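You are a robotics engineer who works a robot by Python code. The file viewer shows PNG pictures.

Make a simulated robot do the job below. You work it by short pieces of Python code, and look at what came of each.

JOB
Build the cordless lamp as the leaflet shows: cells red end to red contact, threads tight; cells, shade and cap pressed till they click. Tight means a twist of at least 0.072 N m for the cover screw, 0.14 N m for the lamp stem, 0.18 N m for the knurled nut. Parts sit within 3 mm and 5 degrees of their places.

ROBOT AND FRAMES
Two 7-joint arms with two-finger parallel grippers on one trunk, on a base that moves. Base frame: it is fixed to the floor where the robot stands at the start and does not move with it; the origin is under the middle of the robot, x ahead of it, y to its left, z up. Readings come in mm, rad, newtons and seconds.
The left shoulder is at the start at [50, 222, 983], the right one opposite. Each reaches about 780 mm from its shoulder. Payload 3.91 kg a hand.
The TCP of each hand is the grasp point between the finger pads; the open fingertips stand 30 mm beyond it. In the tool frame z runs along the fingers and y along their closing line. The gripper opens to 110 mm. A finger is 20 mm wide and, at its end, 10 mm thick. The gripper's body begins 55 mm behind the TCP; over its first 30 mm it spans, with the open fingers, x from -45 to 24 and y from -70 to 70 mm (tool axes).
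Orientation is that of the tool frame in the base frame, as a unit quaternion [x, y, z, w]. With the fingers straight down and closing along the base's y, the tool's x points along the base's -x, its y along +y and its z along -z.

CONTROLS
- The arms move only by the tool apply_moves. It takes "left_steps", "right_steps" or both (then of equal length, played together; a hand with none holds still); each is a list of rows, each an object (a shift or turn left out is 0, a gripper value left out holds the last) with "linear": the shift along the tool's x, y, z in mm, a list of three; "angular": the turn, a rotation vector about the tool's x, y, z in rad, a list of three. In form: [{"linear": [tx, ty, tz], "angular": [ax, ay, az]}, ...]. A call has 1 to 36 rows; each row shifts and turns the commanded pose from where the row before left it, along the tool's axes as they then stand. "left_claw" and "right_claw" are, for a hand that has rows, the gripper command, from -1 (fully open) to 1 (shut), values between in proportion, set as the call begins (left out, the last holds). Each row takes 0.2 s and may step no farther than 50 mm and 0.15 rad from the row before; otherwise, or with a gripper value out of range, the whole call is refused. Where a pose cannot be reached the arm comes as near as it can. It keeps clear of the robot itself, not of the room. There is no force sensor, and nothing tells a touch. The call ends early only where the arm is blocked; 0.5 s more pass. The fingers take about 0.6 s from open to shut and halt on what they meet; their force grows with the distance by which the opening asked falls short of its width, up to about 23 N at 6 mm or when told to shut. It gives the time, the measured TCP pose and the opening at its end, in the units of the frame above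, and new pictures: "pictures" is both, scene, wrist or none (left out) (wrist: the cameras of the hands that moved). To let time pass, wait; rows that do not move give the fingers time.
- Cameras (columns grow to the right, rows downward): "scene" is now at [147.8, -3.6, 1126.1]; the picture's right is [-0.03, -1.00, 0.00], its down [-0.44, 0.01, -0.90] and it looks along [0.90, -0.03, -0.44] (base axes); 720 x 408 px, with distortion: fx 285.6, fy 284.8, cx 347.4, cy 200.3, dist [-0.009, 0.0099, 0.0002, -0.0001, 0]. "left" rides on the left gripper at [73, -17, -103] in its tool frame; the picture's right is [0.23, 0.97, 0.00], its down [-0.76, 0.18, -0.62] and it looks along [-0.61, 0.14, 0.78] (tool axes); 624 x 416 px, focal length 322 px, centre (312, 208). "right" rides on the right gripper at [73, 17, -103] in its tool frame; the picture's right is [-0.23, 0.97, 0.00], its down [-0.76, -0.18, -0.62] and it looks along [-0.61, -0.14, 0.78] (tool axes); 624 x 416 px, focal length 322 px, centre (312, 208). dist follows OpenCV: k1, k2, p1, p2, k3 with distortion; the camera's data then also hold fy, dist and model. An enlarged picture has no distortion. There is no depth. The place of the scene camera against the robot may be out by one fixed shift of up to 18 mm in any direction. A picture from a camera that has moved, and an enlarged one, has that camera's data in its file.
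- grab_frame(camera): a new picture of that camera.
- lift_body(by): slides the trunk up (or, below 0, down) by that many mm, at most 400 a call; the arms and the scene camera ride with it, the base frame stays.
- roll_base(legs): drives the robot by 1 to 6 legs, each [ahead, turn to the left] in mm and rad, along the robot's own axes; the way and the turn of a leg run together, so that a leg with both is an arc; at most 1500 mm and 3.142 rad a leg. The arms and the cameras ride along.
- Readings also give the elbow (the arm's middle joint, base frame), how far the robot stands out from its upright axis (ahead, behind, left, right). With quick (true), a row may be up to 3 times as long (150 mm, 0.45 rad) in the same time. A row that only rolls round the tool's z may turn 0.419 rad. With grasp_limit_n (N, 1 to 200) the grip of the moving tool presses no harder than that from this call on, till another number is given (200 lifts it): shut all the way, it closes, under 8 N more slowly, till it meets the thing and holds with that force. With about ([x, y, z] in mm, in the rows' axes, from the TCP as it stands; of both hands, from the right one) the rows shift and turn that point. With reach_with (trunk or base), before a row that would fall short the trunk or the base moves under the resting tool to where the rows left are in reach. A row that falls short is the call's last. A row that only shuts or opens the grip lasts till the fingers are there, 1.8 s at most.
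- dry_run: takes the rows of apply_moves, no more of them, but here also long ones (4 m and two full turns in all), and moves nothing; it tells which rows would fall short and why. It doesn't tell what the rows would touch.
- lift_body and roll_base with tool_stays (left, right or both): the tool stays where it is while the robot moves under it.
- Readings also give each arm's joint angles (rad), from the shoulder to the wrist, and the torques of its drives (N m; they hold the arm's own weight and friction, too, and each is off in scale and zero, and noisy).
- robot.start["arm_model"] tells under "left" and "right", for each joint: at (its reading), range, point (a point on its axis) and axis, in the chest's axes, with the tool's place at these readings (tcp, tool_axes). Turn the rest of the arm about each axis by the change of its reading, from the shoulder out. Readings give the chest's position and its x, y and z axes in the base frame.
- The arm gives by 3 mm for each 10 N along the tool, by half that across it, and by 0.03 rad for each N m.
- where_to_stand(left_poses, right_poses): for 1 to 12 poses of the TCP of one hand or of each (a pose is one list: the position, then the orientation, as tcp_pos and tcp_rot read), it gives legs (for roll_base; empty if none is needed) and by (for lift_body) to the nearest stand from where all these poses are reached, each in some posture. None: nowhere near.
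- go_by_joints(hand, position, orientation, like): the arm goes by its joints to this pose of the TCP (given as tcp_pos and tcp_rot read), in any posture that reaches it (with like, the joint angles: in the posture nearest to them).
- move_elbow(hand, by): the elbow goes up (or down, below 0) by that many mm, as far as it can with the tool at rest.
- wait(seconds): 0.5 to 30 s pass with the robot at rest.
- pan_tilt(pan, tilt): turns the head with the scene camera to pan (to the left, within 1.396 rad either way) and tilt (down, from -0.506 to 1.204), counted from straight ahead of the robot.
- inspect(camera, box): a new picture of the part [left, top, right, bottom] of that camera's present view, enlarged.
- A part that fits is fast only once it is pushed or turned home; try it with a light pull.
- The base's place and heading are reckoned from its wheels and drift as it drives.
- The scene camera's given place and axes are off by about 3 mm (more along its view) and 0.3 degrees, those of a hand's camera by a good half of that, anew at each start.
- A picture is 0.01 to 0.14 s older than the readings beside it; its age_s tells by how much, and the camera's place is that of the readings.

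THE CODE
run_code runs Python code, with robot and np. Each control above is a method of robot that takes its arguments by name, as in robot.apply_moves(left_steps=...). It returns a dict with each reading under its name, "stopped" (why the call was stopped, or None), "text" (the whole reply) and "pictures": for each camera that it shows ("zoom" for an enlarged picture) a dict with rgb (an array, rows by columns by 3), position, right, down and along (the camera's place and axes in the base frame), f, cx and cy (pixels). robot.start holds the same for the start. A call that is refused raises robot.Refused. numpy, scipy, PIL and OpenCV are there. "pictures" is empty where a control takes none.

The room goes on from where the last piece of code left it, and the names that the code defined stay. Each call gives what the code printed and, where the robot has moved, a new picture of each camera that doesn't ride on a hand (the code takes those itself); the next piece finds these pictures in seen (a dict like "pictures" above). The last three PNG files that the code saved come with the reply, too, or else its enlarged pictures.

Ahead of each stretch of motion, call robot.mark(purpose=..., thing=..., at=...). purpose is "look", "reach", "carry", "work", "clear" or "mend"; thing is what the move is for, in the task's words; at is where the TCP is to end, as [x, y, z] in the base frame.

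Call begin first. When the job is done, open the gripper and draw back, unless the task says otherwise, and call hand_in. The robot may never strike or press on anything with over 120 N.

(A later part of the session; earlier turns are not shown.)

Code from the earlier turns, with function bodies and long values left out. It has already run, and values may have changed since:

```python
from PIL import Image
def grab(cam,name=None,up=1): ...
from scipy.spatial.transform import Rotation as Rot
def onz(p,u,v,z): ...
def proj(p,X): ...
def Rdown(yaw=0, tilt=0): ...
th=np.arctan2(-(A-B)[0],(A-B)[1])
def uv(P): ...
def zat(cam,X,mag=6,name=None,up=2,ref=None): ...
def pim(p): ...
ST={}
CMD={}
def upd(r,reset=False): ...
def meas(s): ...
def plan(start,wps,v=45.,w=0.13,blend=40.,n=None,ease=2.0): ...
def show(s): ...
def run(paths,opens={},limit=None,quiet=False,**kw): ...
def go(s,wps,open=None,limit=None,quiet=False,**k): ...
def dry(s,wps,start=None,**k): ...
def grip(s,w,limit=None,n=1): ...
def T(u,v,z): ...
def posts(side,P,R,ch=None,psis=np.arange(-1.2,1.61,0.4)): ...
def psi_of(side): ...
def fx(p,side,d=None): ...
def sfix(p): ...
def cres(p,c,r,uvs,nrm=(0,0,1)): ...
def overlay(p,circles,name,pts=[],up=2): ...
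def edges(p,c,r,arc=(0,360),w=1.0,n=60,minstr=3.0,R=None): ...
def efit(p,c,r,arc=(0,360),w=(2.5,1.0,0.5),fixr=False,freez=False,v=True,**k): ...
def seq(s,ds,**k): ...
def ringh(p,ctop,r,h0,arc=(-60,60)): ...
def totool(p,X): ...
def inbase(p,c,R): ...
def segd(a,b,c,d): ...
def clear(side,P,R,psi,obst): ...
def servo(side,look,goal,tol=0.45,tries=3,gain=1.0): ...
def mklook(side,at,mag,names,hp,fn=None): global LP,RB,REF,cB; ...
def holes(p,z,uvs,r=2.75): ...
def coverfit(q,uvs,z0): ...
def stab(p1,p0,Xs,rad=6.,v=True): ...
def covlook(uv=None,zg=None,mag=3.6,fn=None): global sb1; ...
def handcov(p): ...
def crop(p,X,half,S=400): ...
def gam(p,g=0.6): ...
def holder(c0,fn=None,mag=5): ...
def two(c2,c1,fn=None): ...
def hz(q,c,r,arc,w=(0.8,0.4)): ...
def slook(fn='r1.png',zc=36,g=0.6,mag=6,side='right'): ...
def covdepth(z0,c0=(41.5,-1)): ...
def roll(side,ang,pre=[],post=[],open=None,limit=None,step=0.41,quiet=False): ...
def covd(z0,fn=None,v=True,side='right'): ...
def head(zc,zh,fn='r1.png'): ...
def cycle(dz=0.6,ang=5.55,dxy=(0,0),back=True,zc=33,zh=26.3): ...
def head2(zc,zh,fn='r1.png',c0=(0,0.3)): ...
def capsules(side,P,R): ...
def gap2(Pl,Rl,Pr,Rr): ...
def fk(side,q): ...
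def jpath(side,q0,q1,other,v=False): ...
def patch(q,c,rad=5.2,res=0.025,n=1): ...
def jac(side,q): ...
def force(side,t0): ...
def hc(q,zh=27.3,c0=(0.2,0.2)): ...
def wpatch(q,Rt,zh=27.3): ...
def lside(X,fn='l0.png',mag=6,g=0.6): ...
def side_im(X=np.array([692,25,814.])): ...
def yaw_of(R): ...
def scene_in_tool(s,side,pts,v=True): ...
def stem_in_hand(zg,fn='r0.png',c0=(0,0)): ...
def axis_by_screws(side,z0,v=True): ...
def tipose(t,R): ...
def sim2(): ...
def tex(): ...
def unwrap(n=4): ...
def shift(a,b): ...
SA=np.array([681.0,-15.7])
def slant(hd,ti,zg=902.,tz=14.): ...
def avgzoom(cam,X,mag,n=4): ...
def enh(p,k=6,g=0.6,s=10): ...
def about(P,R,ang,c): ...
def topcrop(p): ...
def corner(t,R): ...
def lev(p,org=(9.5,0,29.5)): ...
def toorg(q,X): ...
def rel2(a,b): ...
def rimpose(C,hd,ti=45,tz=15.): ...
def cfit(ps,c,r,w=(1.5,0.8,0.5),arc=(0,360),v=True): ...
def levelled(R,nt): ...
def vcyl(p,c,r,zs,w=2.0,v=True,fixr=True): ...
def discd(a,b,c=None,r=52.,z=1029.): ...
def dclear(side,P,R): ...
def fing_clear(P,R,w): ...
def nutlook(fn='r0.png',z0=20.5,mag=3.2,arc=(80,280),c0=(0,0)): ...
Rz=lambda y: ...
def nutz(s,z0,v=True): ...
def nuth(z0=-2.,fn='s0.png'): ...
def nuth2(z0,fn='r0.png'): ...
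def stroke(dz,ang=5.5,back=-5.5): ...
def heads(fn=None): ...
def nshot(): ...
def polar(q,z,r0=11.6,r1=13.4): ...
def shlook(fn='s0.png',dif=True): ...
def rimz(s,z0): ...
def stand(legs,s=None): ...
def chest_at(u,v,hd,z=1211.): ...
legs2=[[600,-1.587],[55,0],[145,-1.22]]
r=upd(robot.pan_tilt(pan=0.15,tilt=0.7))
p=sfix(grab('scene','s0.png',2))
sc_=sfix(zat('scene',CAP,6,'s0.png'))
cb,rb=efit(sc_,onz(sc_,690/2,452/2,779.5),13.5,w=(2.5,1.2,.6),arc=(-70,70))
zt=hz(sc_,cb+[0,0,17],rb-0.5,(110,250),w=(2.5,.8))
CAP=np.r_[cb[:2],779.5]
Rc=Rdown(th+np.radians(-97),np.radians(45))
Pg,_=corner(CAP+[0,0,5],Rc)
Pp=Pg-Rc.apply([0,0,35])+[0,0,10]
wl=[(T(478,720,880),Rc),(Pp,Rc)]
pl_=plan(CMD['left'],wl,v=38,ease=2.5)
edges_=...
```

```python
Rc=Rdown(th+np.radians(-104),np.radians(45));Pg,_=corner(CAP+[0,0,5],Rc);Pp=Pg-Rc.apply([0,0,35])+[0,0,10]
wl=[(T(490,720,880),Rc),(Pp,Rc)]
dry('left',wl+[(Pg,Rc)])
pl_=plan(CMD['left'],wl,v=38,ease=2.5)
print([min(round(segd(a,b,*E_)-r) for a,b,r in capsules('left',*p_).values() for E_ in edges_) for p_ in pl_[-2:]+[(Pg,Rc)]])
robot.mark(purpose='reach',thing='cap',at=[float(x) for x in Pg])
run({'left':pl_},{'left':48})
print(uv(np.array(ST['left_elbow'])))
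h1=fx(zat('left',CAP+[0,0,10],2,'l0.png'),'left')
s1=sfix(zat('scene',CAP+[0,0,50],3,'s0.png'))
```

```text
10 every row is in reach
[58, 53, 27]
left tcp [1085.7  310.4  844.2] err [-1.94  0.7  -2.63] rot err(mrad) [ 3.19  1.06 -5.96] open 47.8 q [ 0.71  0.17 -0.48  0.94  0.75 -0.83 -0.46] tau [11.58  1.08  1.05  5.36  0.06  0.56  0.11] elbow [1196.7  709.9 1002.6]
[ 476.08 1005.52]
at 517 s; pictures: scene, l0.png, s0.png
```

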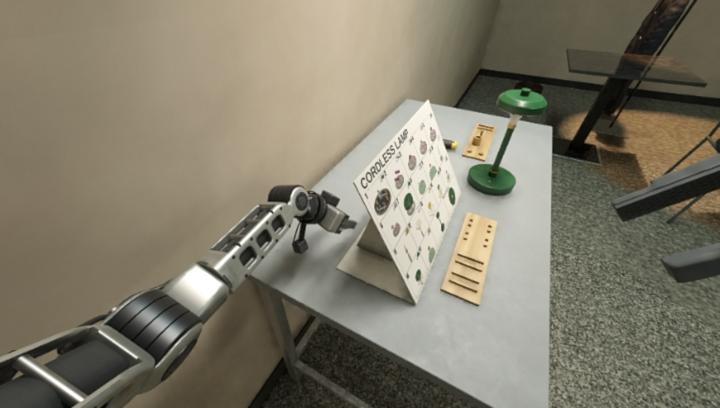

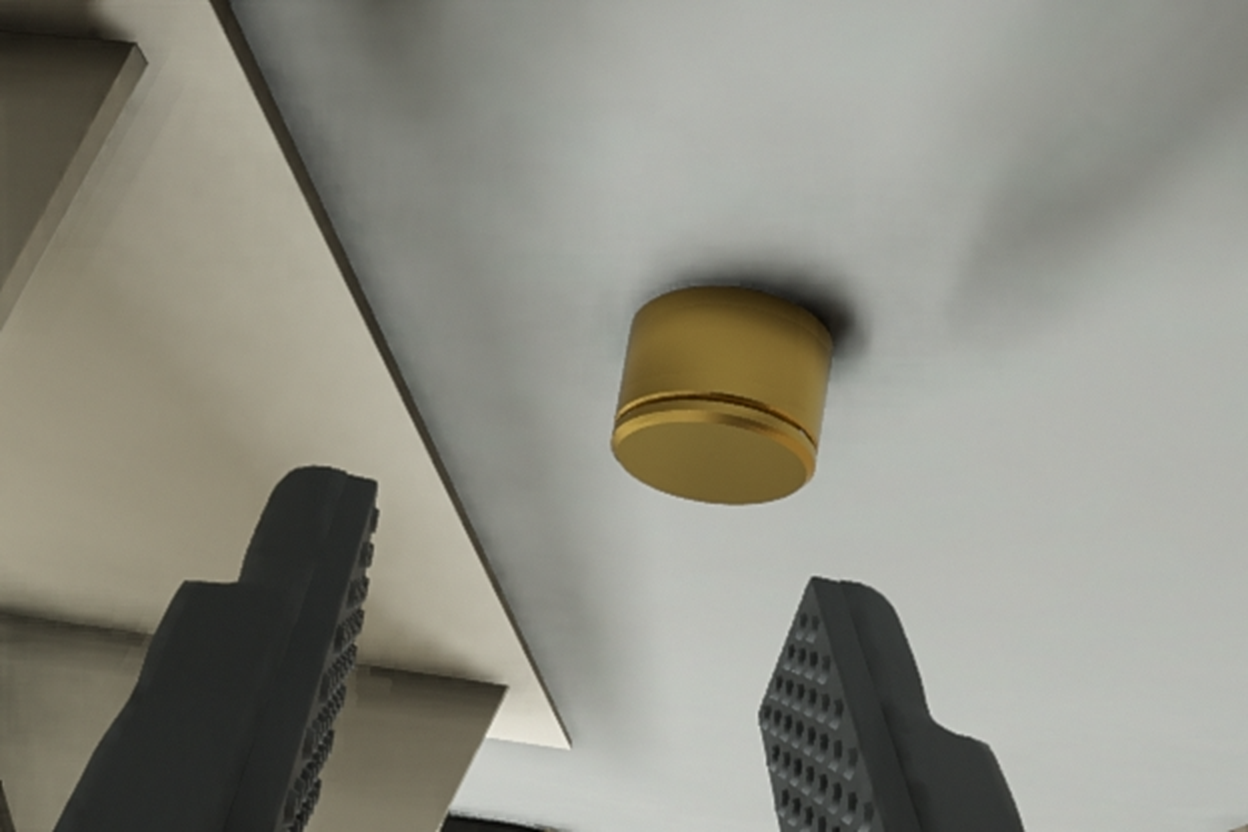

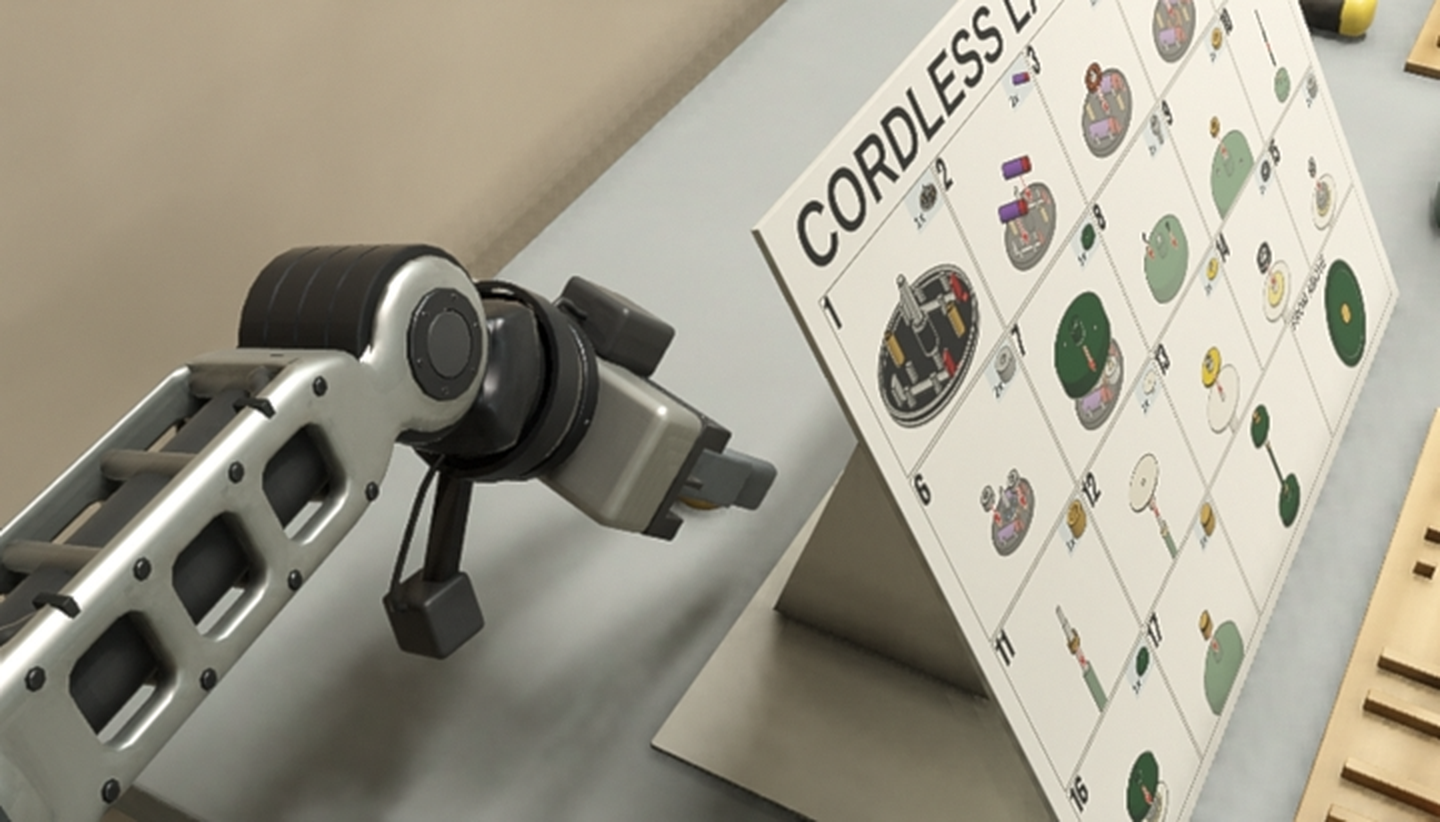

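```python
c0=onz(h1,732/2,334/2,779.5)
cb,rb=efit(h1,c0,13.2,w=(2,1.,.5),arc=(-75,75))
zt=hz(h1,cb+[0,0,17.5],rb-1,(110,250),w=(2.5,.8));print('top',zt,uv(cb),uv(CAP))
overlay(h1,[(cb,rb),([cb[0],cb[1],zt],rb-1)],'l0.png')
print(uv(onz(h1,147/2,63/2,782)),uv(onz(h1,570/2,747/2,780)),uv(onz(h1,507/2,686/2,782)))
print(ST['robot x, y, heading'],ST['chest axes'],ST['chest position'])
P,R=meas('left');print(proj(s1,P+R.apply([10,-24-10,30]))*2,proj(s1,P+R.apply([-10,-24-10,30]))*2)
```

```text
efit [1079.79  271.    779.5 ] r 13.452 n 25 inl 25 med 0.35
top 797.07134124422 [481.49 551.36] [469.23 553.  ]
[420.13 598.33] [432.32 257.1 ] [422.03 346.62]
[911.3, 946.8, -1.489] [[0.0862, -0.9963, -0.0001], [0.9963, 0.0862, 0.0001], [-0.0001, -0.0001, 1.0]] [913.4, 943.7, 1212.8]
[726.83 501.  ] [750.35 459.3 ]
at 517 s; pictures: l0.png
```

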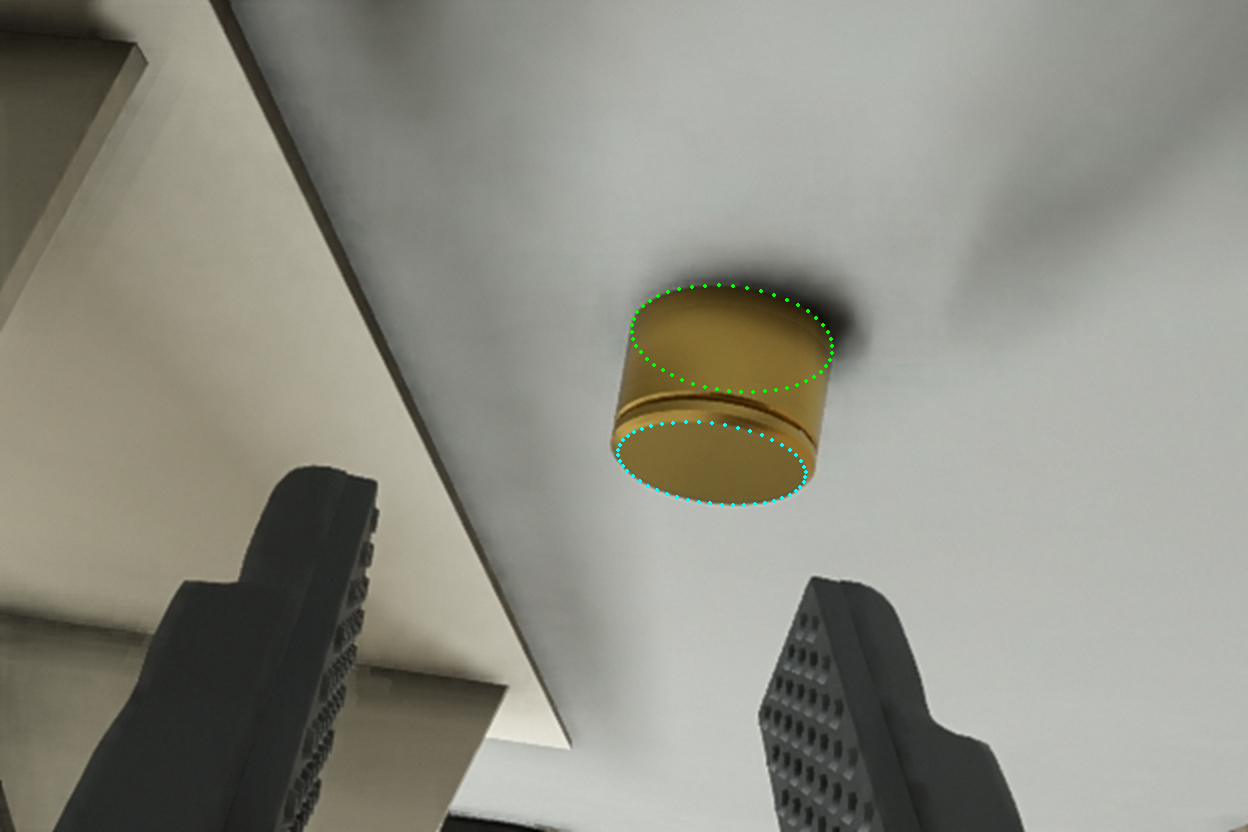

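```python
CAP=np.array([1079.7,271.2,779.5])
Pg,_=corner(CAP+[0,0,5],Rc)
Pc=Pg+[1.2,-0.4,1.8]
dry('left',[(Pc,Rc)])
robot.mark(purpose='reach',thing='cap',at=[float(x) for x in Pg])
go('left',[(Pc-Rc.apply([0,0,22])+[0,0,3],Rc),(Pc,Rc)],n=5,blend=8)
h1=fx(zat('left',CAP+[0,0,10],2,None),'left')
cb,rb=efit(h1,CAP,13.45,w=(3,1.5,.5),arc=(-75,75),freez=True)
q=lev(h1);print(toorg(q,cb))
overlay(h1,[(cb,rb),(cb+[0,0,17.5],rb-1)],'l0.png')
```

```text
2 every row is in reach
left tcp [1085.8  283.2  811.1] err [-2.08  0.1  -2.78] rot err(mrad) [ 1.59  0.13 -5.3 ] open 47.8 q [ 0.89  0.04 -0.44  0.46  0.91 -0.65 -0.77] tau [13.65 -0.23  0.43  4.85  0.24  0.51  0.02] elbow [1165.3  673.4 1039. ]
efit [1079.32  272.41  778.82] r 13.45 n 24 inl 23 med 0.3
[-1.47  0.49 -4.94]
at 518 s; pictures: scene, l0.png
```

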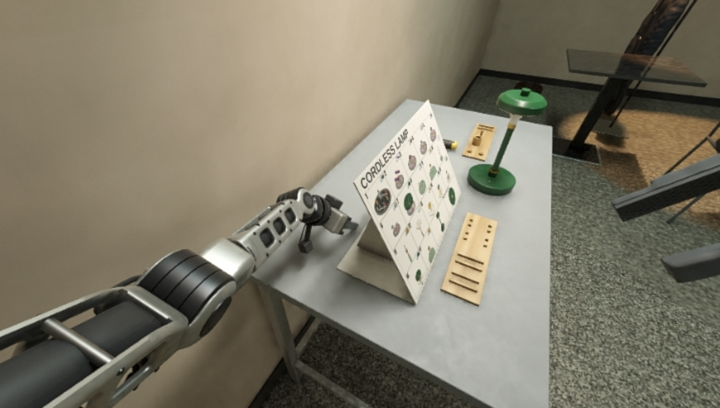

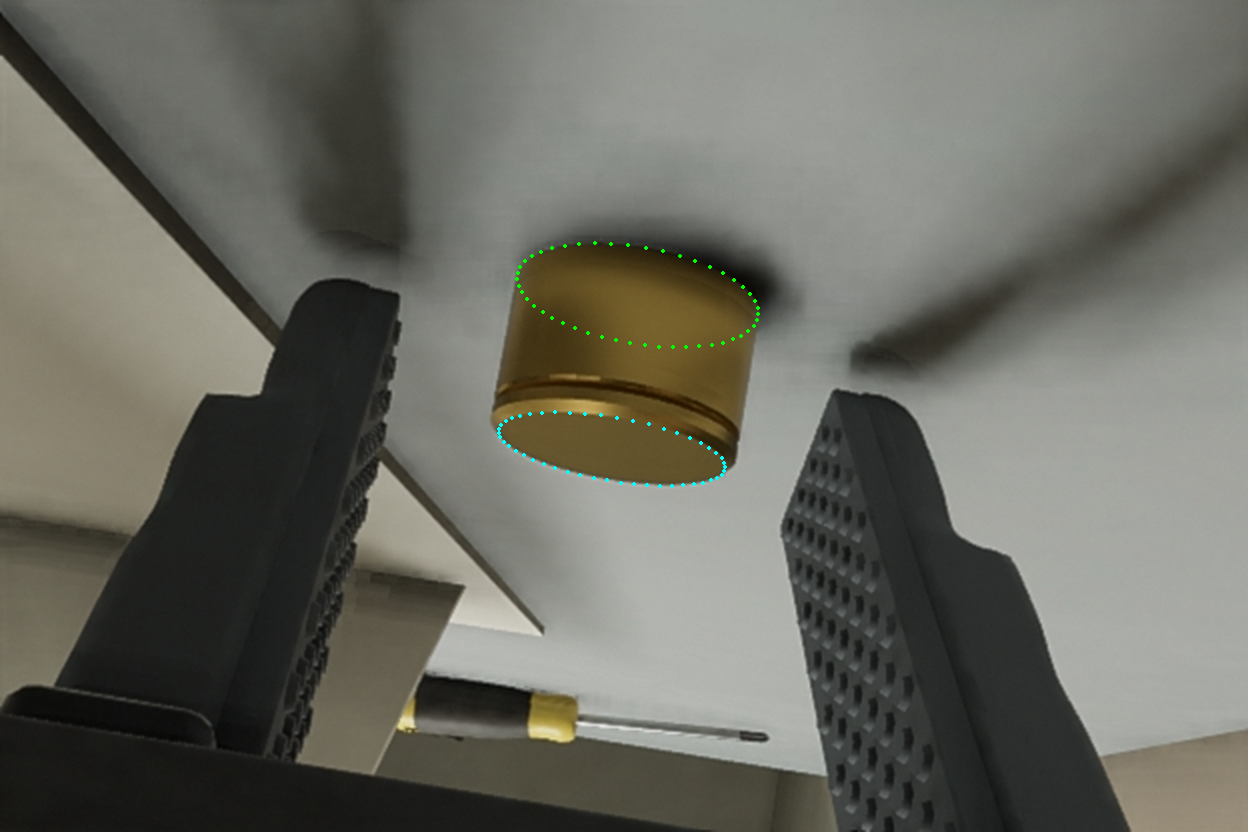

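```python
grip('left',0,limit=200)
robot.mark(purpose='carry',thing='cap',at=[float(SA[0]),float(SA[1]),1093.])
P,R=CMD['left']
if ST['left_opening']>22:
    go('left',[(P+[0,0,28]+T(3,12,0)-T(0,0,0),R),(T(492,745,885),R)],v=35,blend=15)
print(uv(np.array(ST['left_elbow'])),psi_of('left'))
P,R=meas('left');X=P+R.apply([9.5,0,29.5])-[0,0,5]
h1=fx(zat('left',X+[0,0,8],3,None),'left')
cb,rb=efit(h1,X,13.45,w=(3,1.5,.5),arc=(-75,75),freez=True)
q=lev(h1);print(toorg(q,cb))
ctop,ntop=cfit([h1],cb+[0,0,17.5],12.45,w=(1.,.5))
overlay(h1,[(cb,rb),(cb+[0,0,17.5],rb-1)],'l0.png')
```

```text
left tcp [1085.7  282.9  811.3] err [-2.18 -0.2  -2.58] rot err(mrad) [ 0.92 -2.39 -4.26] open 26.2 q [ 0.89  0.04 -0.44  0.46  0.91 -0.65 -0.77] tau [13.12  0.12  0.03  4.97  0.16  0.38  0.08] elbow [1165.   674.1 1036.4]
left tcp [1140.5  453.2  883.6] err [-1.49 -1.49 -1.4 ] rot err(mrad) [ 1.59  0.13 -5.3 ] open 26.2 q [ 0.24  0.51 -0.34  1.78  0.74 -1.05 -0.23] tau [ 7.75  3.39  2.53  4.75 -0.01  0.54  0.11] elbow [1287.5  841.8  962.9]
[ 528.07 1156.98] (np.float64(-0.92), np.float64(1.8))
efit [1134.76  442.89  850.94] r 13.45 n 25 inl 25 med 0.28
[-1.81 -0.13 -4.74]
cfit [1135.44  444.47  868.75] normal(mrad) [-4.59 -4.31] med 0.23 inl 58 60
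at 521 s; pictures: scene, l0.png
```

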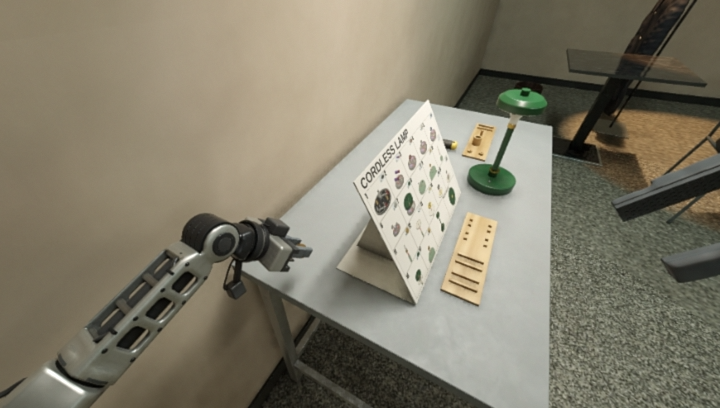

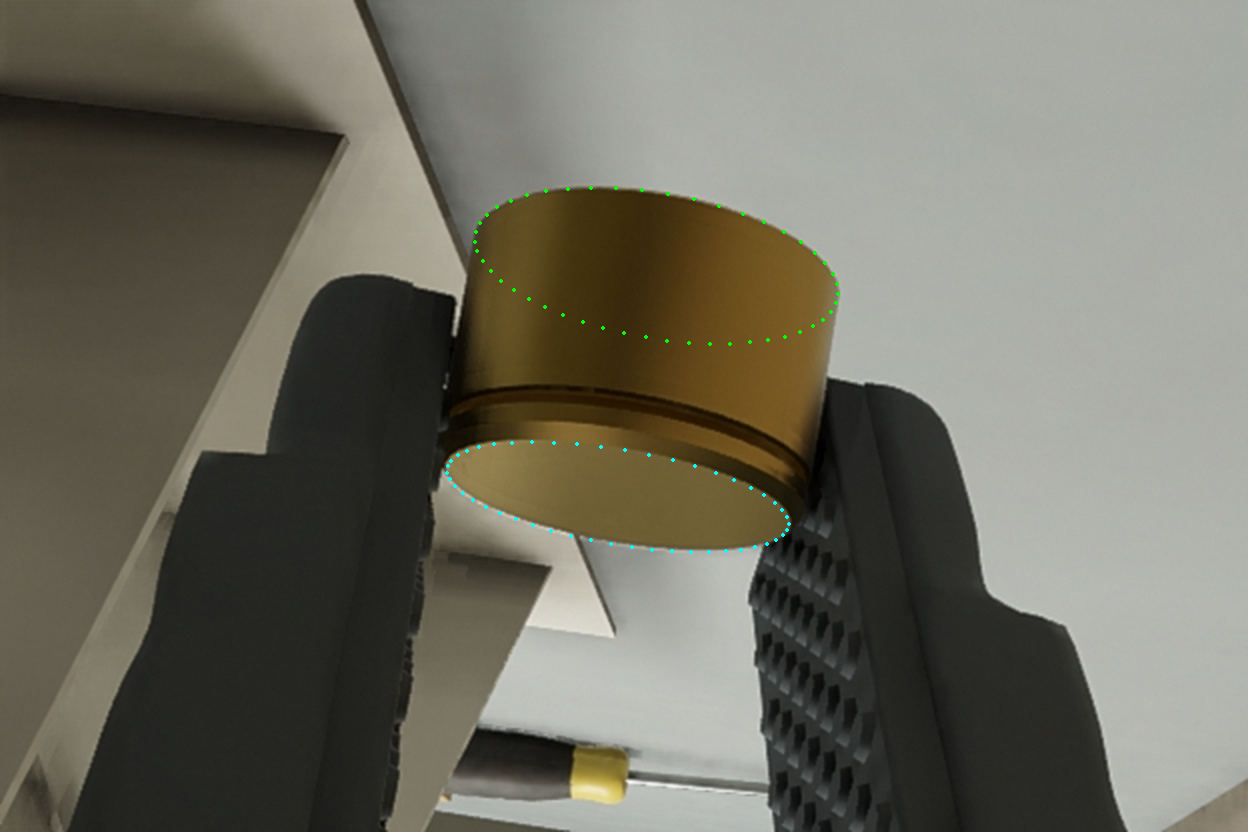

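```python
cC=totool(h1,cb);print(cC)
Rlp=Rdown(th+np.radians(-108),np.radians(45))
go('left',[(T(428,862,918),Rlp)],v=35)
print(ST['stands out'],uv(np.array(ST['left_elbow'])))
legs3=[[-40,-1.83],[150,0],[610,1.52],[330,0.87]]
o=stand(legs3)
U=np.array([uv(x[:2]) for x in o]);print('leg',np.linalg.norm(U-[42,750],axis=1).min(),'corner',np.linalg.norm(U-[0,800],axis=1).min())
s0=np.array(ST['robot x, y, heading'])
def ride(X,s): 
    Q=Rot.from_euler('z',s[2]-s0[2]);return Q.apply(np.array(X)-np.r_[s0[:2],0])+np.r_[s[:2],0]
LEd=[(T(240,685,780),T(386,688,1046)),(T(386,688,1046),T(390,272,1046)),(T(240,685,780),T(245,272,780)),(T(300,685,900),T(305,272,900)),(np.r_[SA,800],np.r_[SA,1076])]
for side in ('left','right'):
    cs_=list(capsules(side,*meas(side)).values())+[(np.array(ST[side+'_elbow']),meas(side)[0]+meas(side)[1].apply([0,0,-190]),60)]
    print(side,min(round(segd(ride(a,s),ride(b,s),*E_)-r) for s in o[::2] for a,b,r in cs_ for E_ in LEd),'lowest',min(min(a[2],b[2])-r for a,b,r in cs_))
ch=(np.r_[o[-1][:2],1212.],Rot.from_euler('z',o[-1][2]).as_matrix())
for hd in (-70,-90):
    print(hd);posts('left',*corner(np.r_[SA,1080],Rdown(th+np.radians(hd),np.radians(45))),ch=ch,psis=[-.8,-.4,0])
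```

```text
[14.13 -0.13 31.58]
left tcp [1110.5  585.1  918.3] err [-1.3   0.51  0.3 ] rot err(mrad) [-3.84 -4.51  3.42] open 26.2 q [-0.13  0.66 -0.25  2.31  0.66 -1.11 -0.05] tau [ 3.2   4.49  1.94  4.46 -0.09  0.76  0.01] elbow [1316.4  943.5  974.9]
[412.0, 293.0, 472.0, 576.0] [ 528.56 1262.71]
[ 156. 1186.] -175 | [   7. 1172.] -175 | [-356.  755.] -87 | [-209.  471.] -38 | 
leg 375.24982507994764 corner 349.0127308454289
left 63 lowest 886.1682197743315
right 261 lowest 1152.248556037304
-70
-0.8 elb [ 202.  517. 1059.] [ 0.97  0.27 -0.8   2.01  0.64 -1.66  0.57] | [ 0.97  0.27 -0.8   2.01 -2.5   1.66 -2.57]
-0.4 elb [ 246.  547. 1136.] [ 1.26  0.46 -1.13  2.01  0.84 -1.43  0.82] | [ 1.26  0.46 -1.13  2.01 -2.3   1.43 -2.32]
0 elb [ 259.  562. 1228.] [ 1.63  0.54 -1.53  2.01  0.99 -1.16  1.04] | [ 1.63  0.54 -1.53  2.01 -2.15  1.16 -2.11]
-90
-0.8 elb [ 214.  540. 1064.] [ 0.97  0.35 -0.73  1.93  0.95 -1.5   0.19] | [ 0.97  0.35 -0.73  1.93 -2.19  1.5  -2.95]
-0.4 elb [ 252.  575. 1139.] [ 1.25  0.55 -1.09  1.93  1.14 -1.21  0.36] | [ 1.25  0.55 -1.09  1.93 -2.    1.21 -2.78]
0 elb [ 263.  591. 1228.] [ 1.63  0.64 -1.54  1.93  1.3  -0.9   0.5 ] | [ 1.63  0.64 -1.54  1.93 -1.85  0.9  -2.65]
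at 523 s; pictures: scene
```

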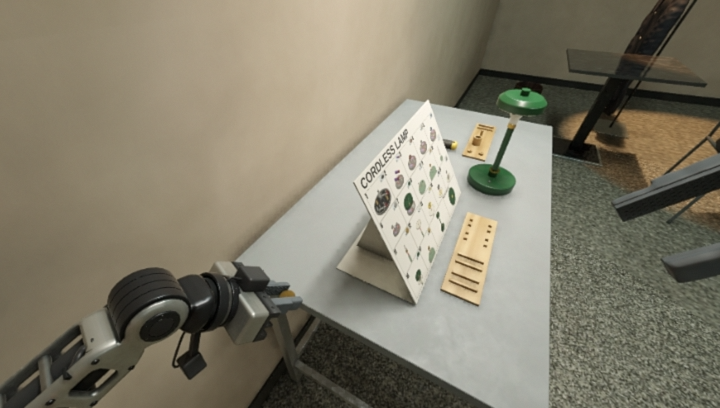

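```python
legs3=[[-40,-1.83],[195,0],[610,1.52],[325,0.78]]
o=stand(legs3)
robot.mark(purpose='carry',thing='cap',at=[float(SA[0]),float(SA[1]),1093.])
r=upd(robot.roll_base(legs=legs3),reset=True)
print(r['stopped'],r['robot x, y, heading'],uv(np.array(r['robot x, y, heading'][:2])),np.degrees(r['robot x, y, heading'][2]-th),r['stands out'])
p=sfix(grab('scene','s0.png',2))
hl=fx(grab('left','l0.png',2),'left')
```

```text
[ 156. 1186.] -175 | [ -38. 1168.] -175 | [-401.  751.] -87 | [-268.  463.] -43 | 
None [370.1, 367.9, -0.972] [-228.13  453.86] -40.093964257212804 [412.0, 293.0, 473.0, 576.0]
at 535 s; pictures: scene, s0.png, l0.png
```

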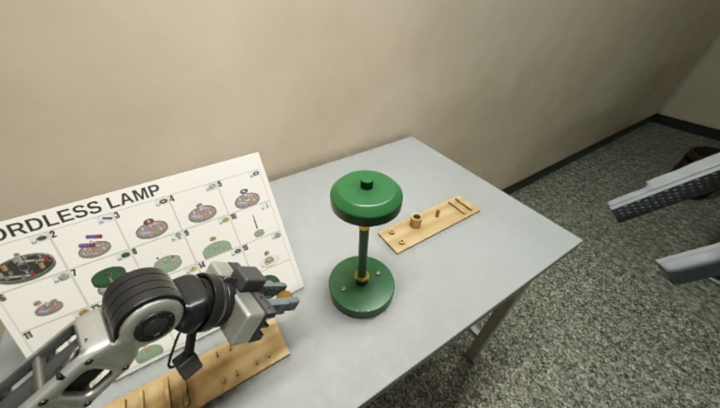

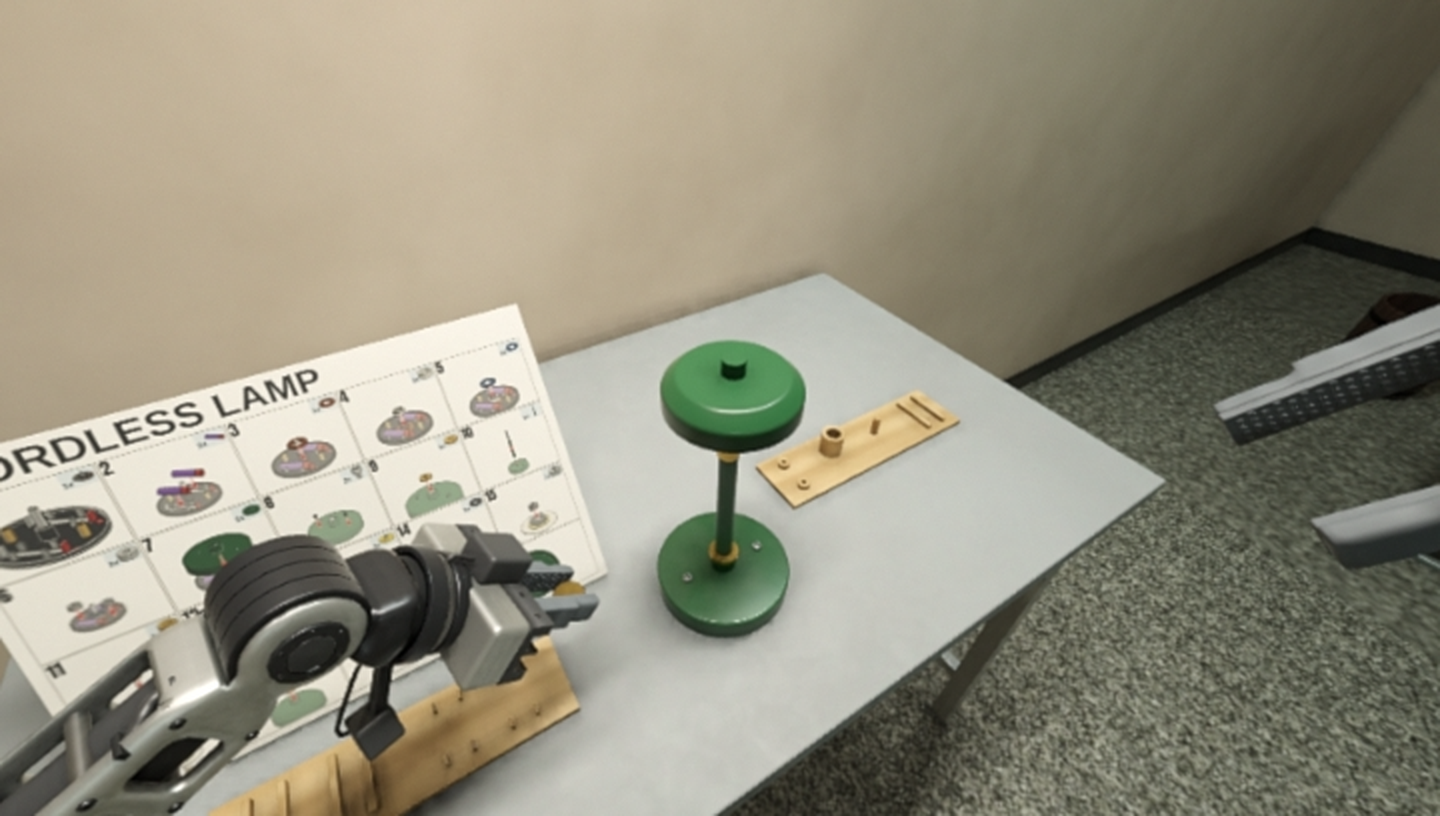

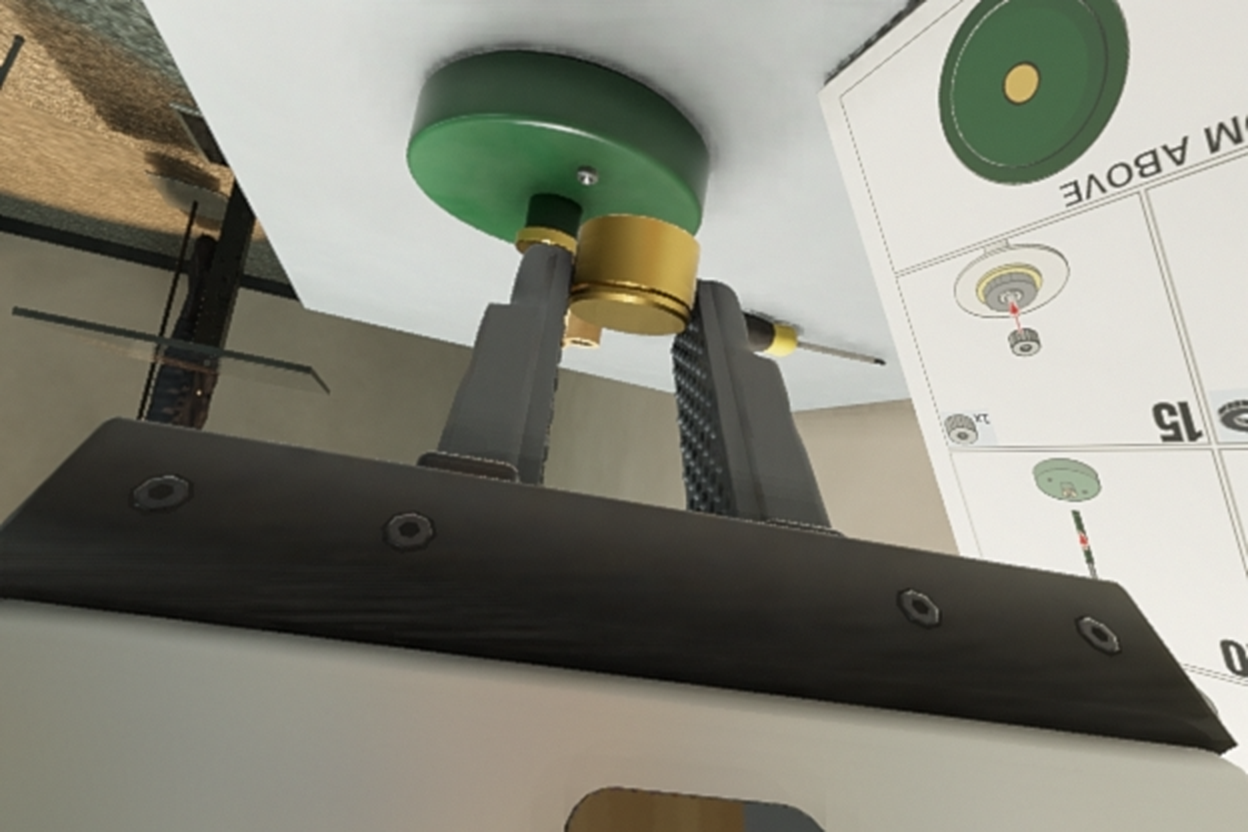

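```python
hb_=fx(zat('left',np.r_[SA,800],2,None),'left')
c0=onz(hl,553/2,238/2,835.);print(c0)
cw,rw=efit(hb_,np.r_[c0[:2],779.5],69,w=(5,2.5,1,.5),arc=(-70,70))
sk=sfix(zat('scene',onz(p,733/2,385/2,1050),5,None))
k0=onz(p,733/2,361/2,1075);ck,rk=efit(sk,k0,10,w=(2.5,1.2,.5))
cr,_=efit(sk,ck-[0,0,44.5],57,w=(3,1.5,.6),arc=(-75,75),freez=True)
overlay(sk,[(ck,rk),(cr,57)],'s0.png');overlay(hb_,[(cw,rw)],'l0.png')
print(uv(cw),uv(ck),uv(cr),uv(CMD['left'][0]),yaw_of(CMD['left'][1]))
```

```text
[687.8    1.51 835.  ]
efit [688.21  -2.21 779.5 ] r 66.83 n 5 inl 5 med 0.18
efit [ 676.01  -23.58 1075.  ] r 9.967 n 37 inl 37 med 0.16
efit [ 676.6   -24.07 1029.59] r 57 n 25 inl 25 med 0.16
[177.78 182.91] [171.78 159.05] [172.48 158.73] [168.02 336.87] -78.20303957093984
at 535 s; pictures: s0.png, l0.png
```

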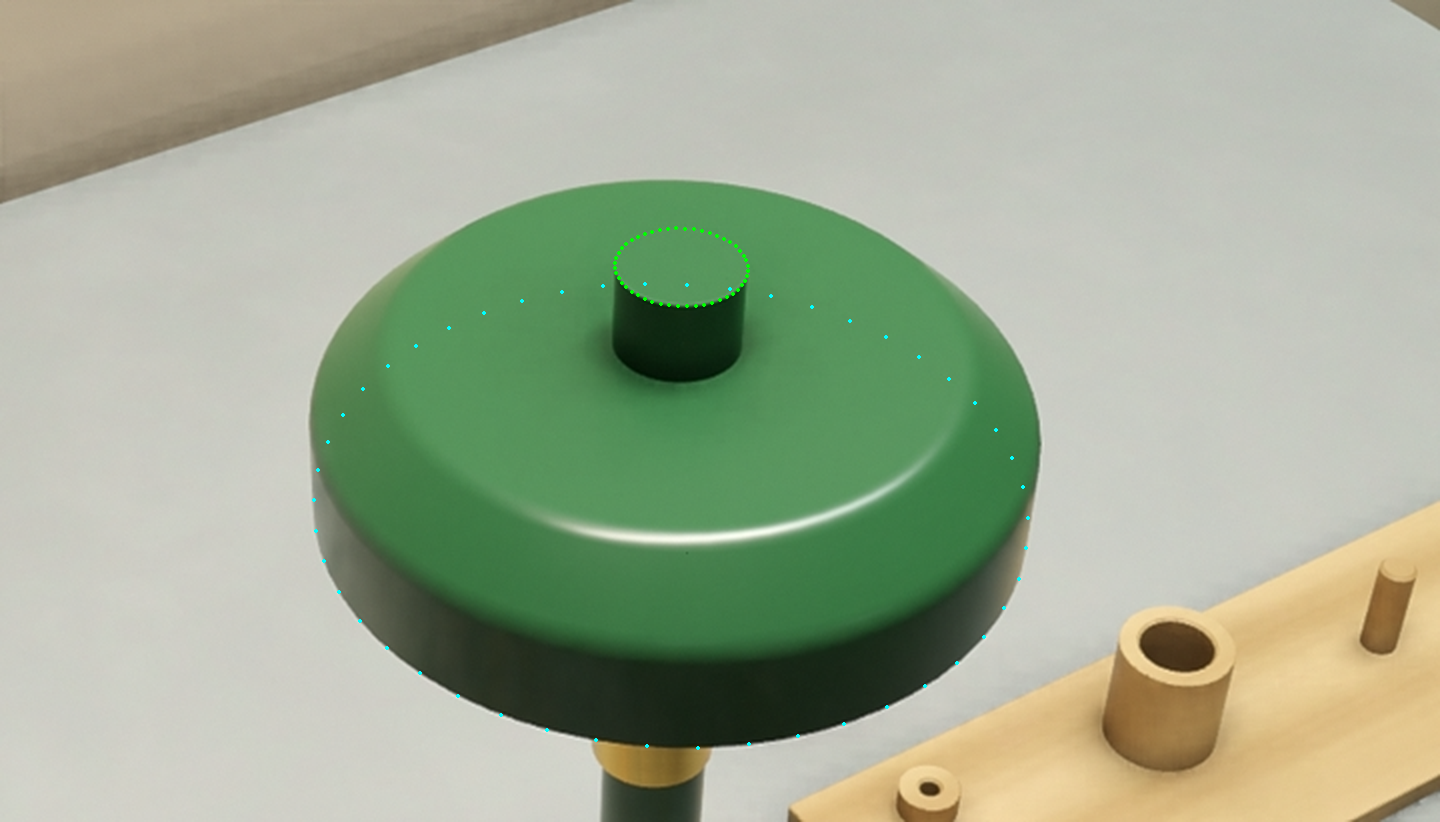

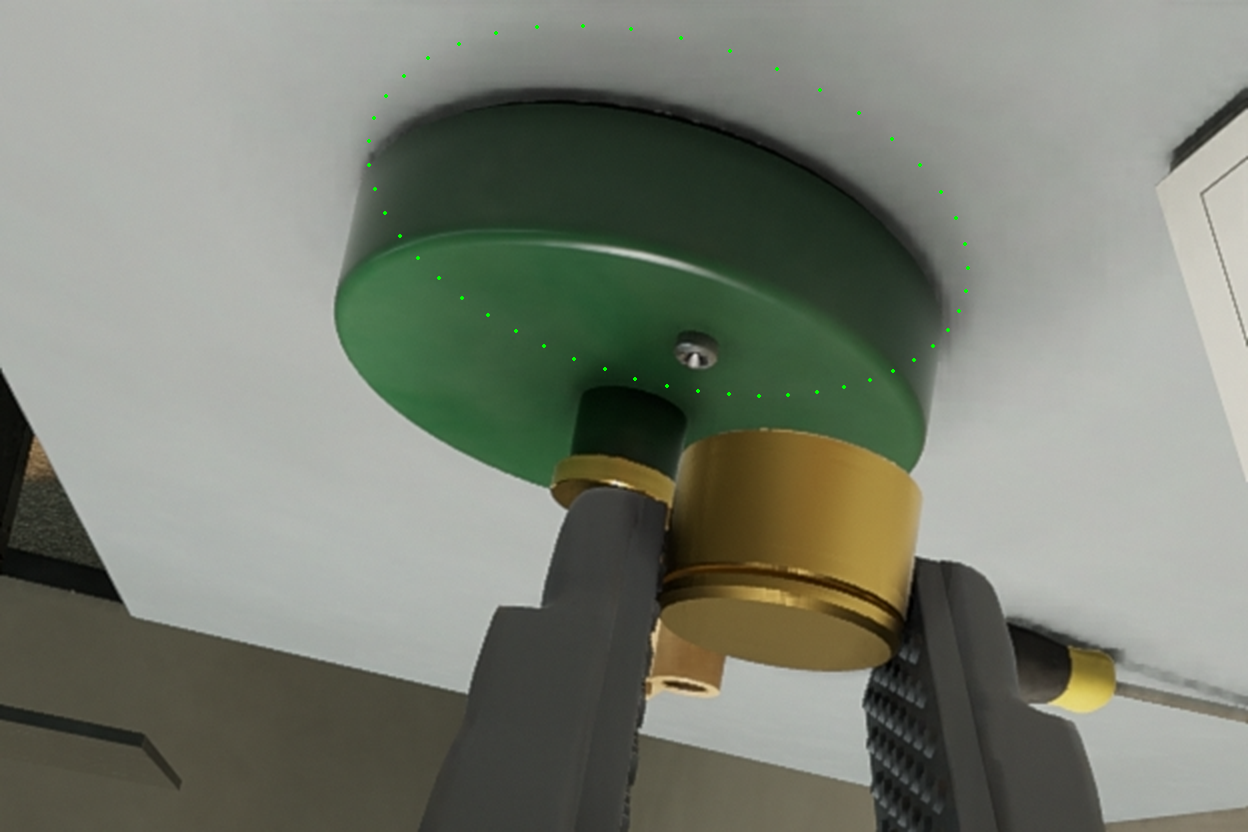

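```python
from scipy.optimize import least_squares
pts=[(372,163),(430,122),(560,101),(700,119),(830,180),(915,260)]
G=np.array([onz(hb_,a/2,b/2,780.) for a,b in pts])
f=least_squares(lambda x:np.linalg.norm(G[:,:2]-x[:2],axis=1)-x[2],[684,-25,69]);print(f.x)
cw,rw=efit(hb_,np.r_[f.x[:2],780.],f.x[2],w=(1.5,.8),arc=(-70,70))
KN=np.r_[cw[:2],1075.]
Rk2=Rdown(th+np.radians(-85),np.radians(45))
Pd=KN+[0,0,12]-Rk2.apply(cC)
wl=[(T(168,300,1070),CMD['left'][1]),(Pd+T(0,55,12)-T(0,0,0),Rk2),(Pd,Rk2)]
dry('left',wl+[(Pd-[0,0,35],Rk2)],blend=30)
pl_=plan(CMD['left'],wl,v=32,blend=30,ease=2.5)
for p_,r_ in pl_:
    b=p_+r_.apply(cC);print(np.round([np.linalg.norm(b[:2]-KN[:2]),b[2]]),end=' ')
posts('left',Pd,Rk2,psis=[-1.2,-.8,-.4,0])
```

```text
[684.36 -24.09  68.95]
efit [684.74 -23.62 780.  ] r 68.291 n 17 inl 16 med 0.33
10 every row is in reach
[162. 892.] [158. 909.] [152. 937.] [145. 965.] [138. 993.] [ 130. 1021.] [ 116. 1045.] [  96. 1064.] [  74. 1083.] [  50. 1094.] [  23. 1092.] [   6. 1088.] [   0. 1087.] -1.2 elb [ 147.  474. 1019.] [ 0.79  0.14 -0.39  1.97  0.7  -1.79  0.03]
-0.8 elb [ 206.  526. 1068.] [ 0.96  0.43 -0.67  1.97  0.94 -1.54  0.26] | [ 0.96  0.43 -0.67  1.97 -2.2   1.54 -2.89]
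-0.4 elb [ 242.  564. 1144.] [ 1.25  0.64 -1.04  1.97  1.12 -1.25  0.43] | [ 1.25  0.64 -1.04  1.97 -2.02  1.25 -2.71]
0 elb [ 251.  583. 1235.] [ 1.66  0.74 -1.54  1.97  1.27 -0.94  0.57] | [ 1.66  0.74 -1.54  1.97 -1.87  0.94 -2.57]
at 535 s; pictures: scene
```

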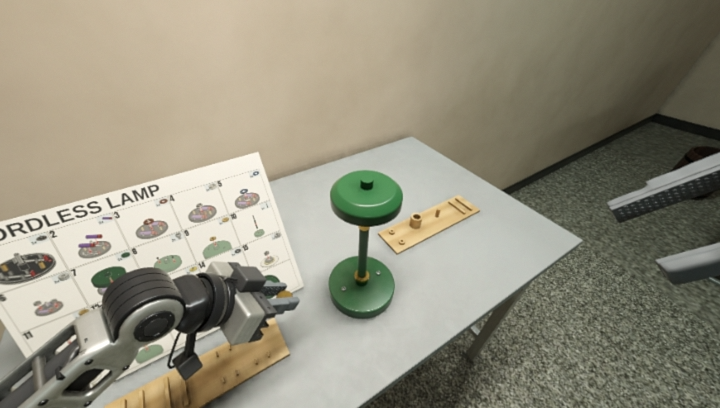

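```python
run({'left':pl_})
def caplook(zk=1061.,knob=True):
    P,R=meas('left');X=P+R.apply(cC)
    h=fx(zat('left',X-[0,0,6],2.6,None),'left');s=sfix(zat('scene',np.r_[ck[:2],X[2]-4],6,None))
    cb,_=efit(h,X,13.45,w=(1.5,.8,.4),arc=(-75,75),freez=True)
    L=[(cb,13.45)];k=None
    if knob:
        k,_=efit(h,np.r_[KN[:2],zk],10,w=(3,1.2,.4),arc=(-75,75),freez=True);L+=[(k,10),(k+[0,0,14],10)]
        q=lev(h);print('knob - cap in lev',toorg(q,k)-toorg(q,cb))
    overlay(h,L,'l0.png');pim(s).resize((1440,816),Image.LANCZOS).save('s0.png')
    return h,s,cb,k
h,s,cb,k=caplook()
```

```text
{'stopped': None, 'text': "clock: 537.7\nleft_tcp_pos: [686.7, -12.3, 1118.5]\nleft_tcp_rot: [0.708, 0.592, -0.297, 0.246]\nleft_opening: 26.2\nleft_joint angles: [0.866, 0.304, -0.527, 1.979, 0.834, -1.658, 0.166]\nleft_joint torques: [9.96, 0.27, 2.6, 2.74, -0.23, 0.75, 0.05]\nleft_elbow: [777.3, 305.9, 1039.0]\nright_tcp_pos: [392.2, -22.1, 1184.2]\nright_tcp_rot: [-0.286, 0.879, 0.117, 0.364]\nright_opening: 50.3\nright_joint angles: [1.672, 1.388, -1.295, 2.115, 2.353, -1.326, -0.806]\nright_joint torques: [6.35, 0.45, 6.25, -0.88, 0.44, 0.52, -0.06]\nright_elbow: [17.5, -30.2, 1229.0]\nleft joints allow a turn about the tool's z of: [3.491, -3.316]\ntrunk travel left (down, up): [-456.0, 27.0]\nrobot x, y, heading: [370.3, 367.5, -0.972]\nstands out: [525.0, 293.0, 367.0, 576.0]\nchest position: [370.6, 364.8, 1213.8]\nchest axes: [[0.5696, -0.8219, 0.0], [0.8219, 0.5696, -0.0001], [0.0, 0.0, 1.0]]\nhead pan, tilt: [0.152, 0.7]", 'clock': 537.7, 'left_tcp_pos': [686.7, -12.3, 1118.5], 'left_tcp_rot': [0.708, 0.592, -0.297, 0.246], 'left_opening': 26.2, 'left_joint angles': [0.866, 0.304, -0.527, 1.979, 0.834, -1.658, 0.166], 'left_joint torques': [9.96, 0.27, 2.6, 2.74, -0.23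, 0.75, 0.05], 'left_elbow': [777.3, 305.9, 1039.0], 'right_tcp_pos': [392.2, -22.1, 1184.2], 'right_tcp_rot': [-0.286, 0.879, 0.117, 0.364], 'right_opening': 50.3, 'right_joint angles': [1.672, 1.388, -1.295, 2.115, 2.353, -1.326, -0.806], 'right_joint torques': [6.35, 0.45, 6.25, -0.88, 0.44, 0.52, -0.06], 'right_elbow': [17.5, -30.2, 1229.0], "left joints allow a turn about the tool's z of": [3.491, -3.316], 'trunk travel left (down, up)': [-456.0, 27.0], 'robot x, y, heading': [370.3, 367.5, -0.972], 'stands out': [525.0, 293.0, 367.0, 576.0], 'chest position': [370.6, 364.8, 1213.8], 'chest axes': [[0.5696, -0.8219, 0.0], [0.8219, 0.5696, -0.0001], [0.0, 0.0, 1.0]], 'head pan, tilt': [0.152, 0.7], 'pictures': {}}
left tcp [ 686.7  -12.3 1118.5] err [-0.43 -0.79 -0.82] rot err(mrad) [-5.53  4.38  5.6 ] open 26.2 q [ 0.87  0.3  -0.53  1.98  0.83 -1.66  0.17] tau [ 9.96  0.27  2.6   2.74 -0.23  0.75  0.05] elbow [ 777.3  305.9 1039. ]
efit [ 683.34  -24.44 1086.36] r 13.45 n 22 inl 18 med 0.64
efit [ 684.32  -22.45 1062.06] r 10 n 24 inl 22 med 0.22
knob - cap in lev [ -2.14   0.61 -24.3 ]
at 538 s; pictures: scene, l0.png, s0.png
```

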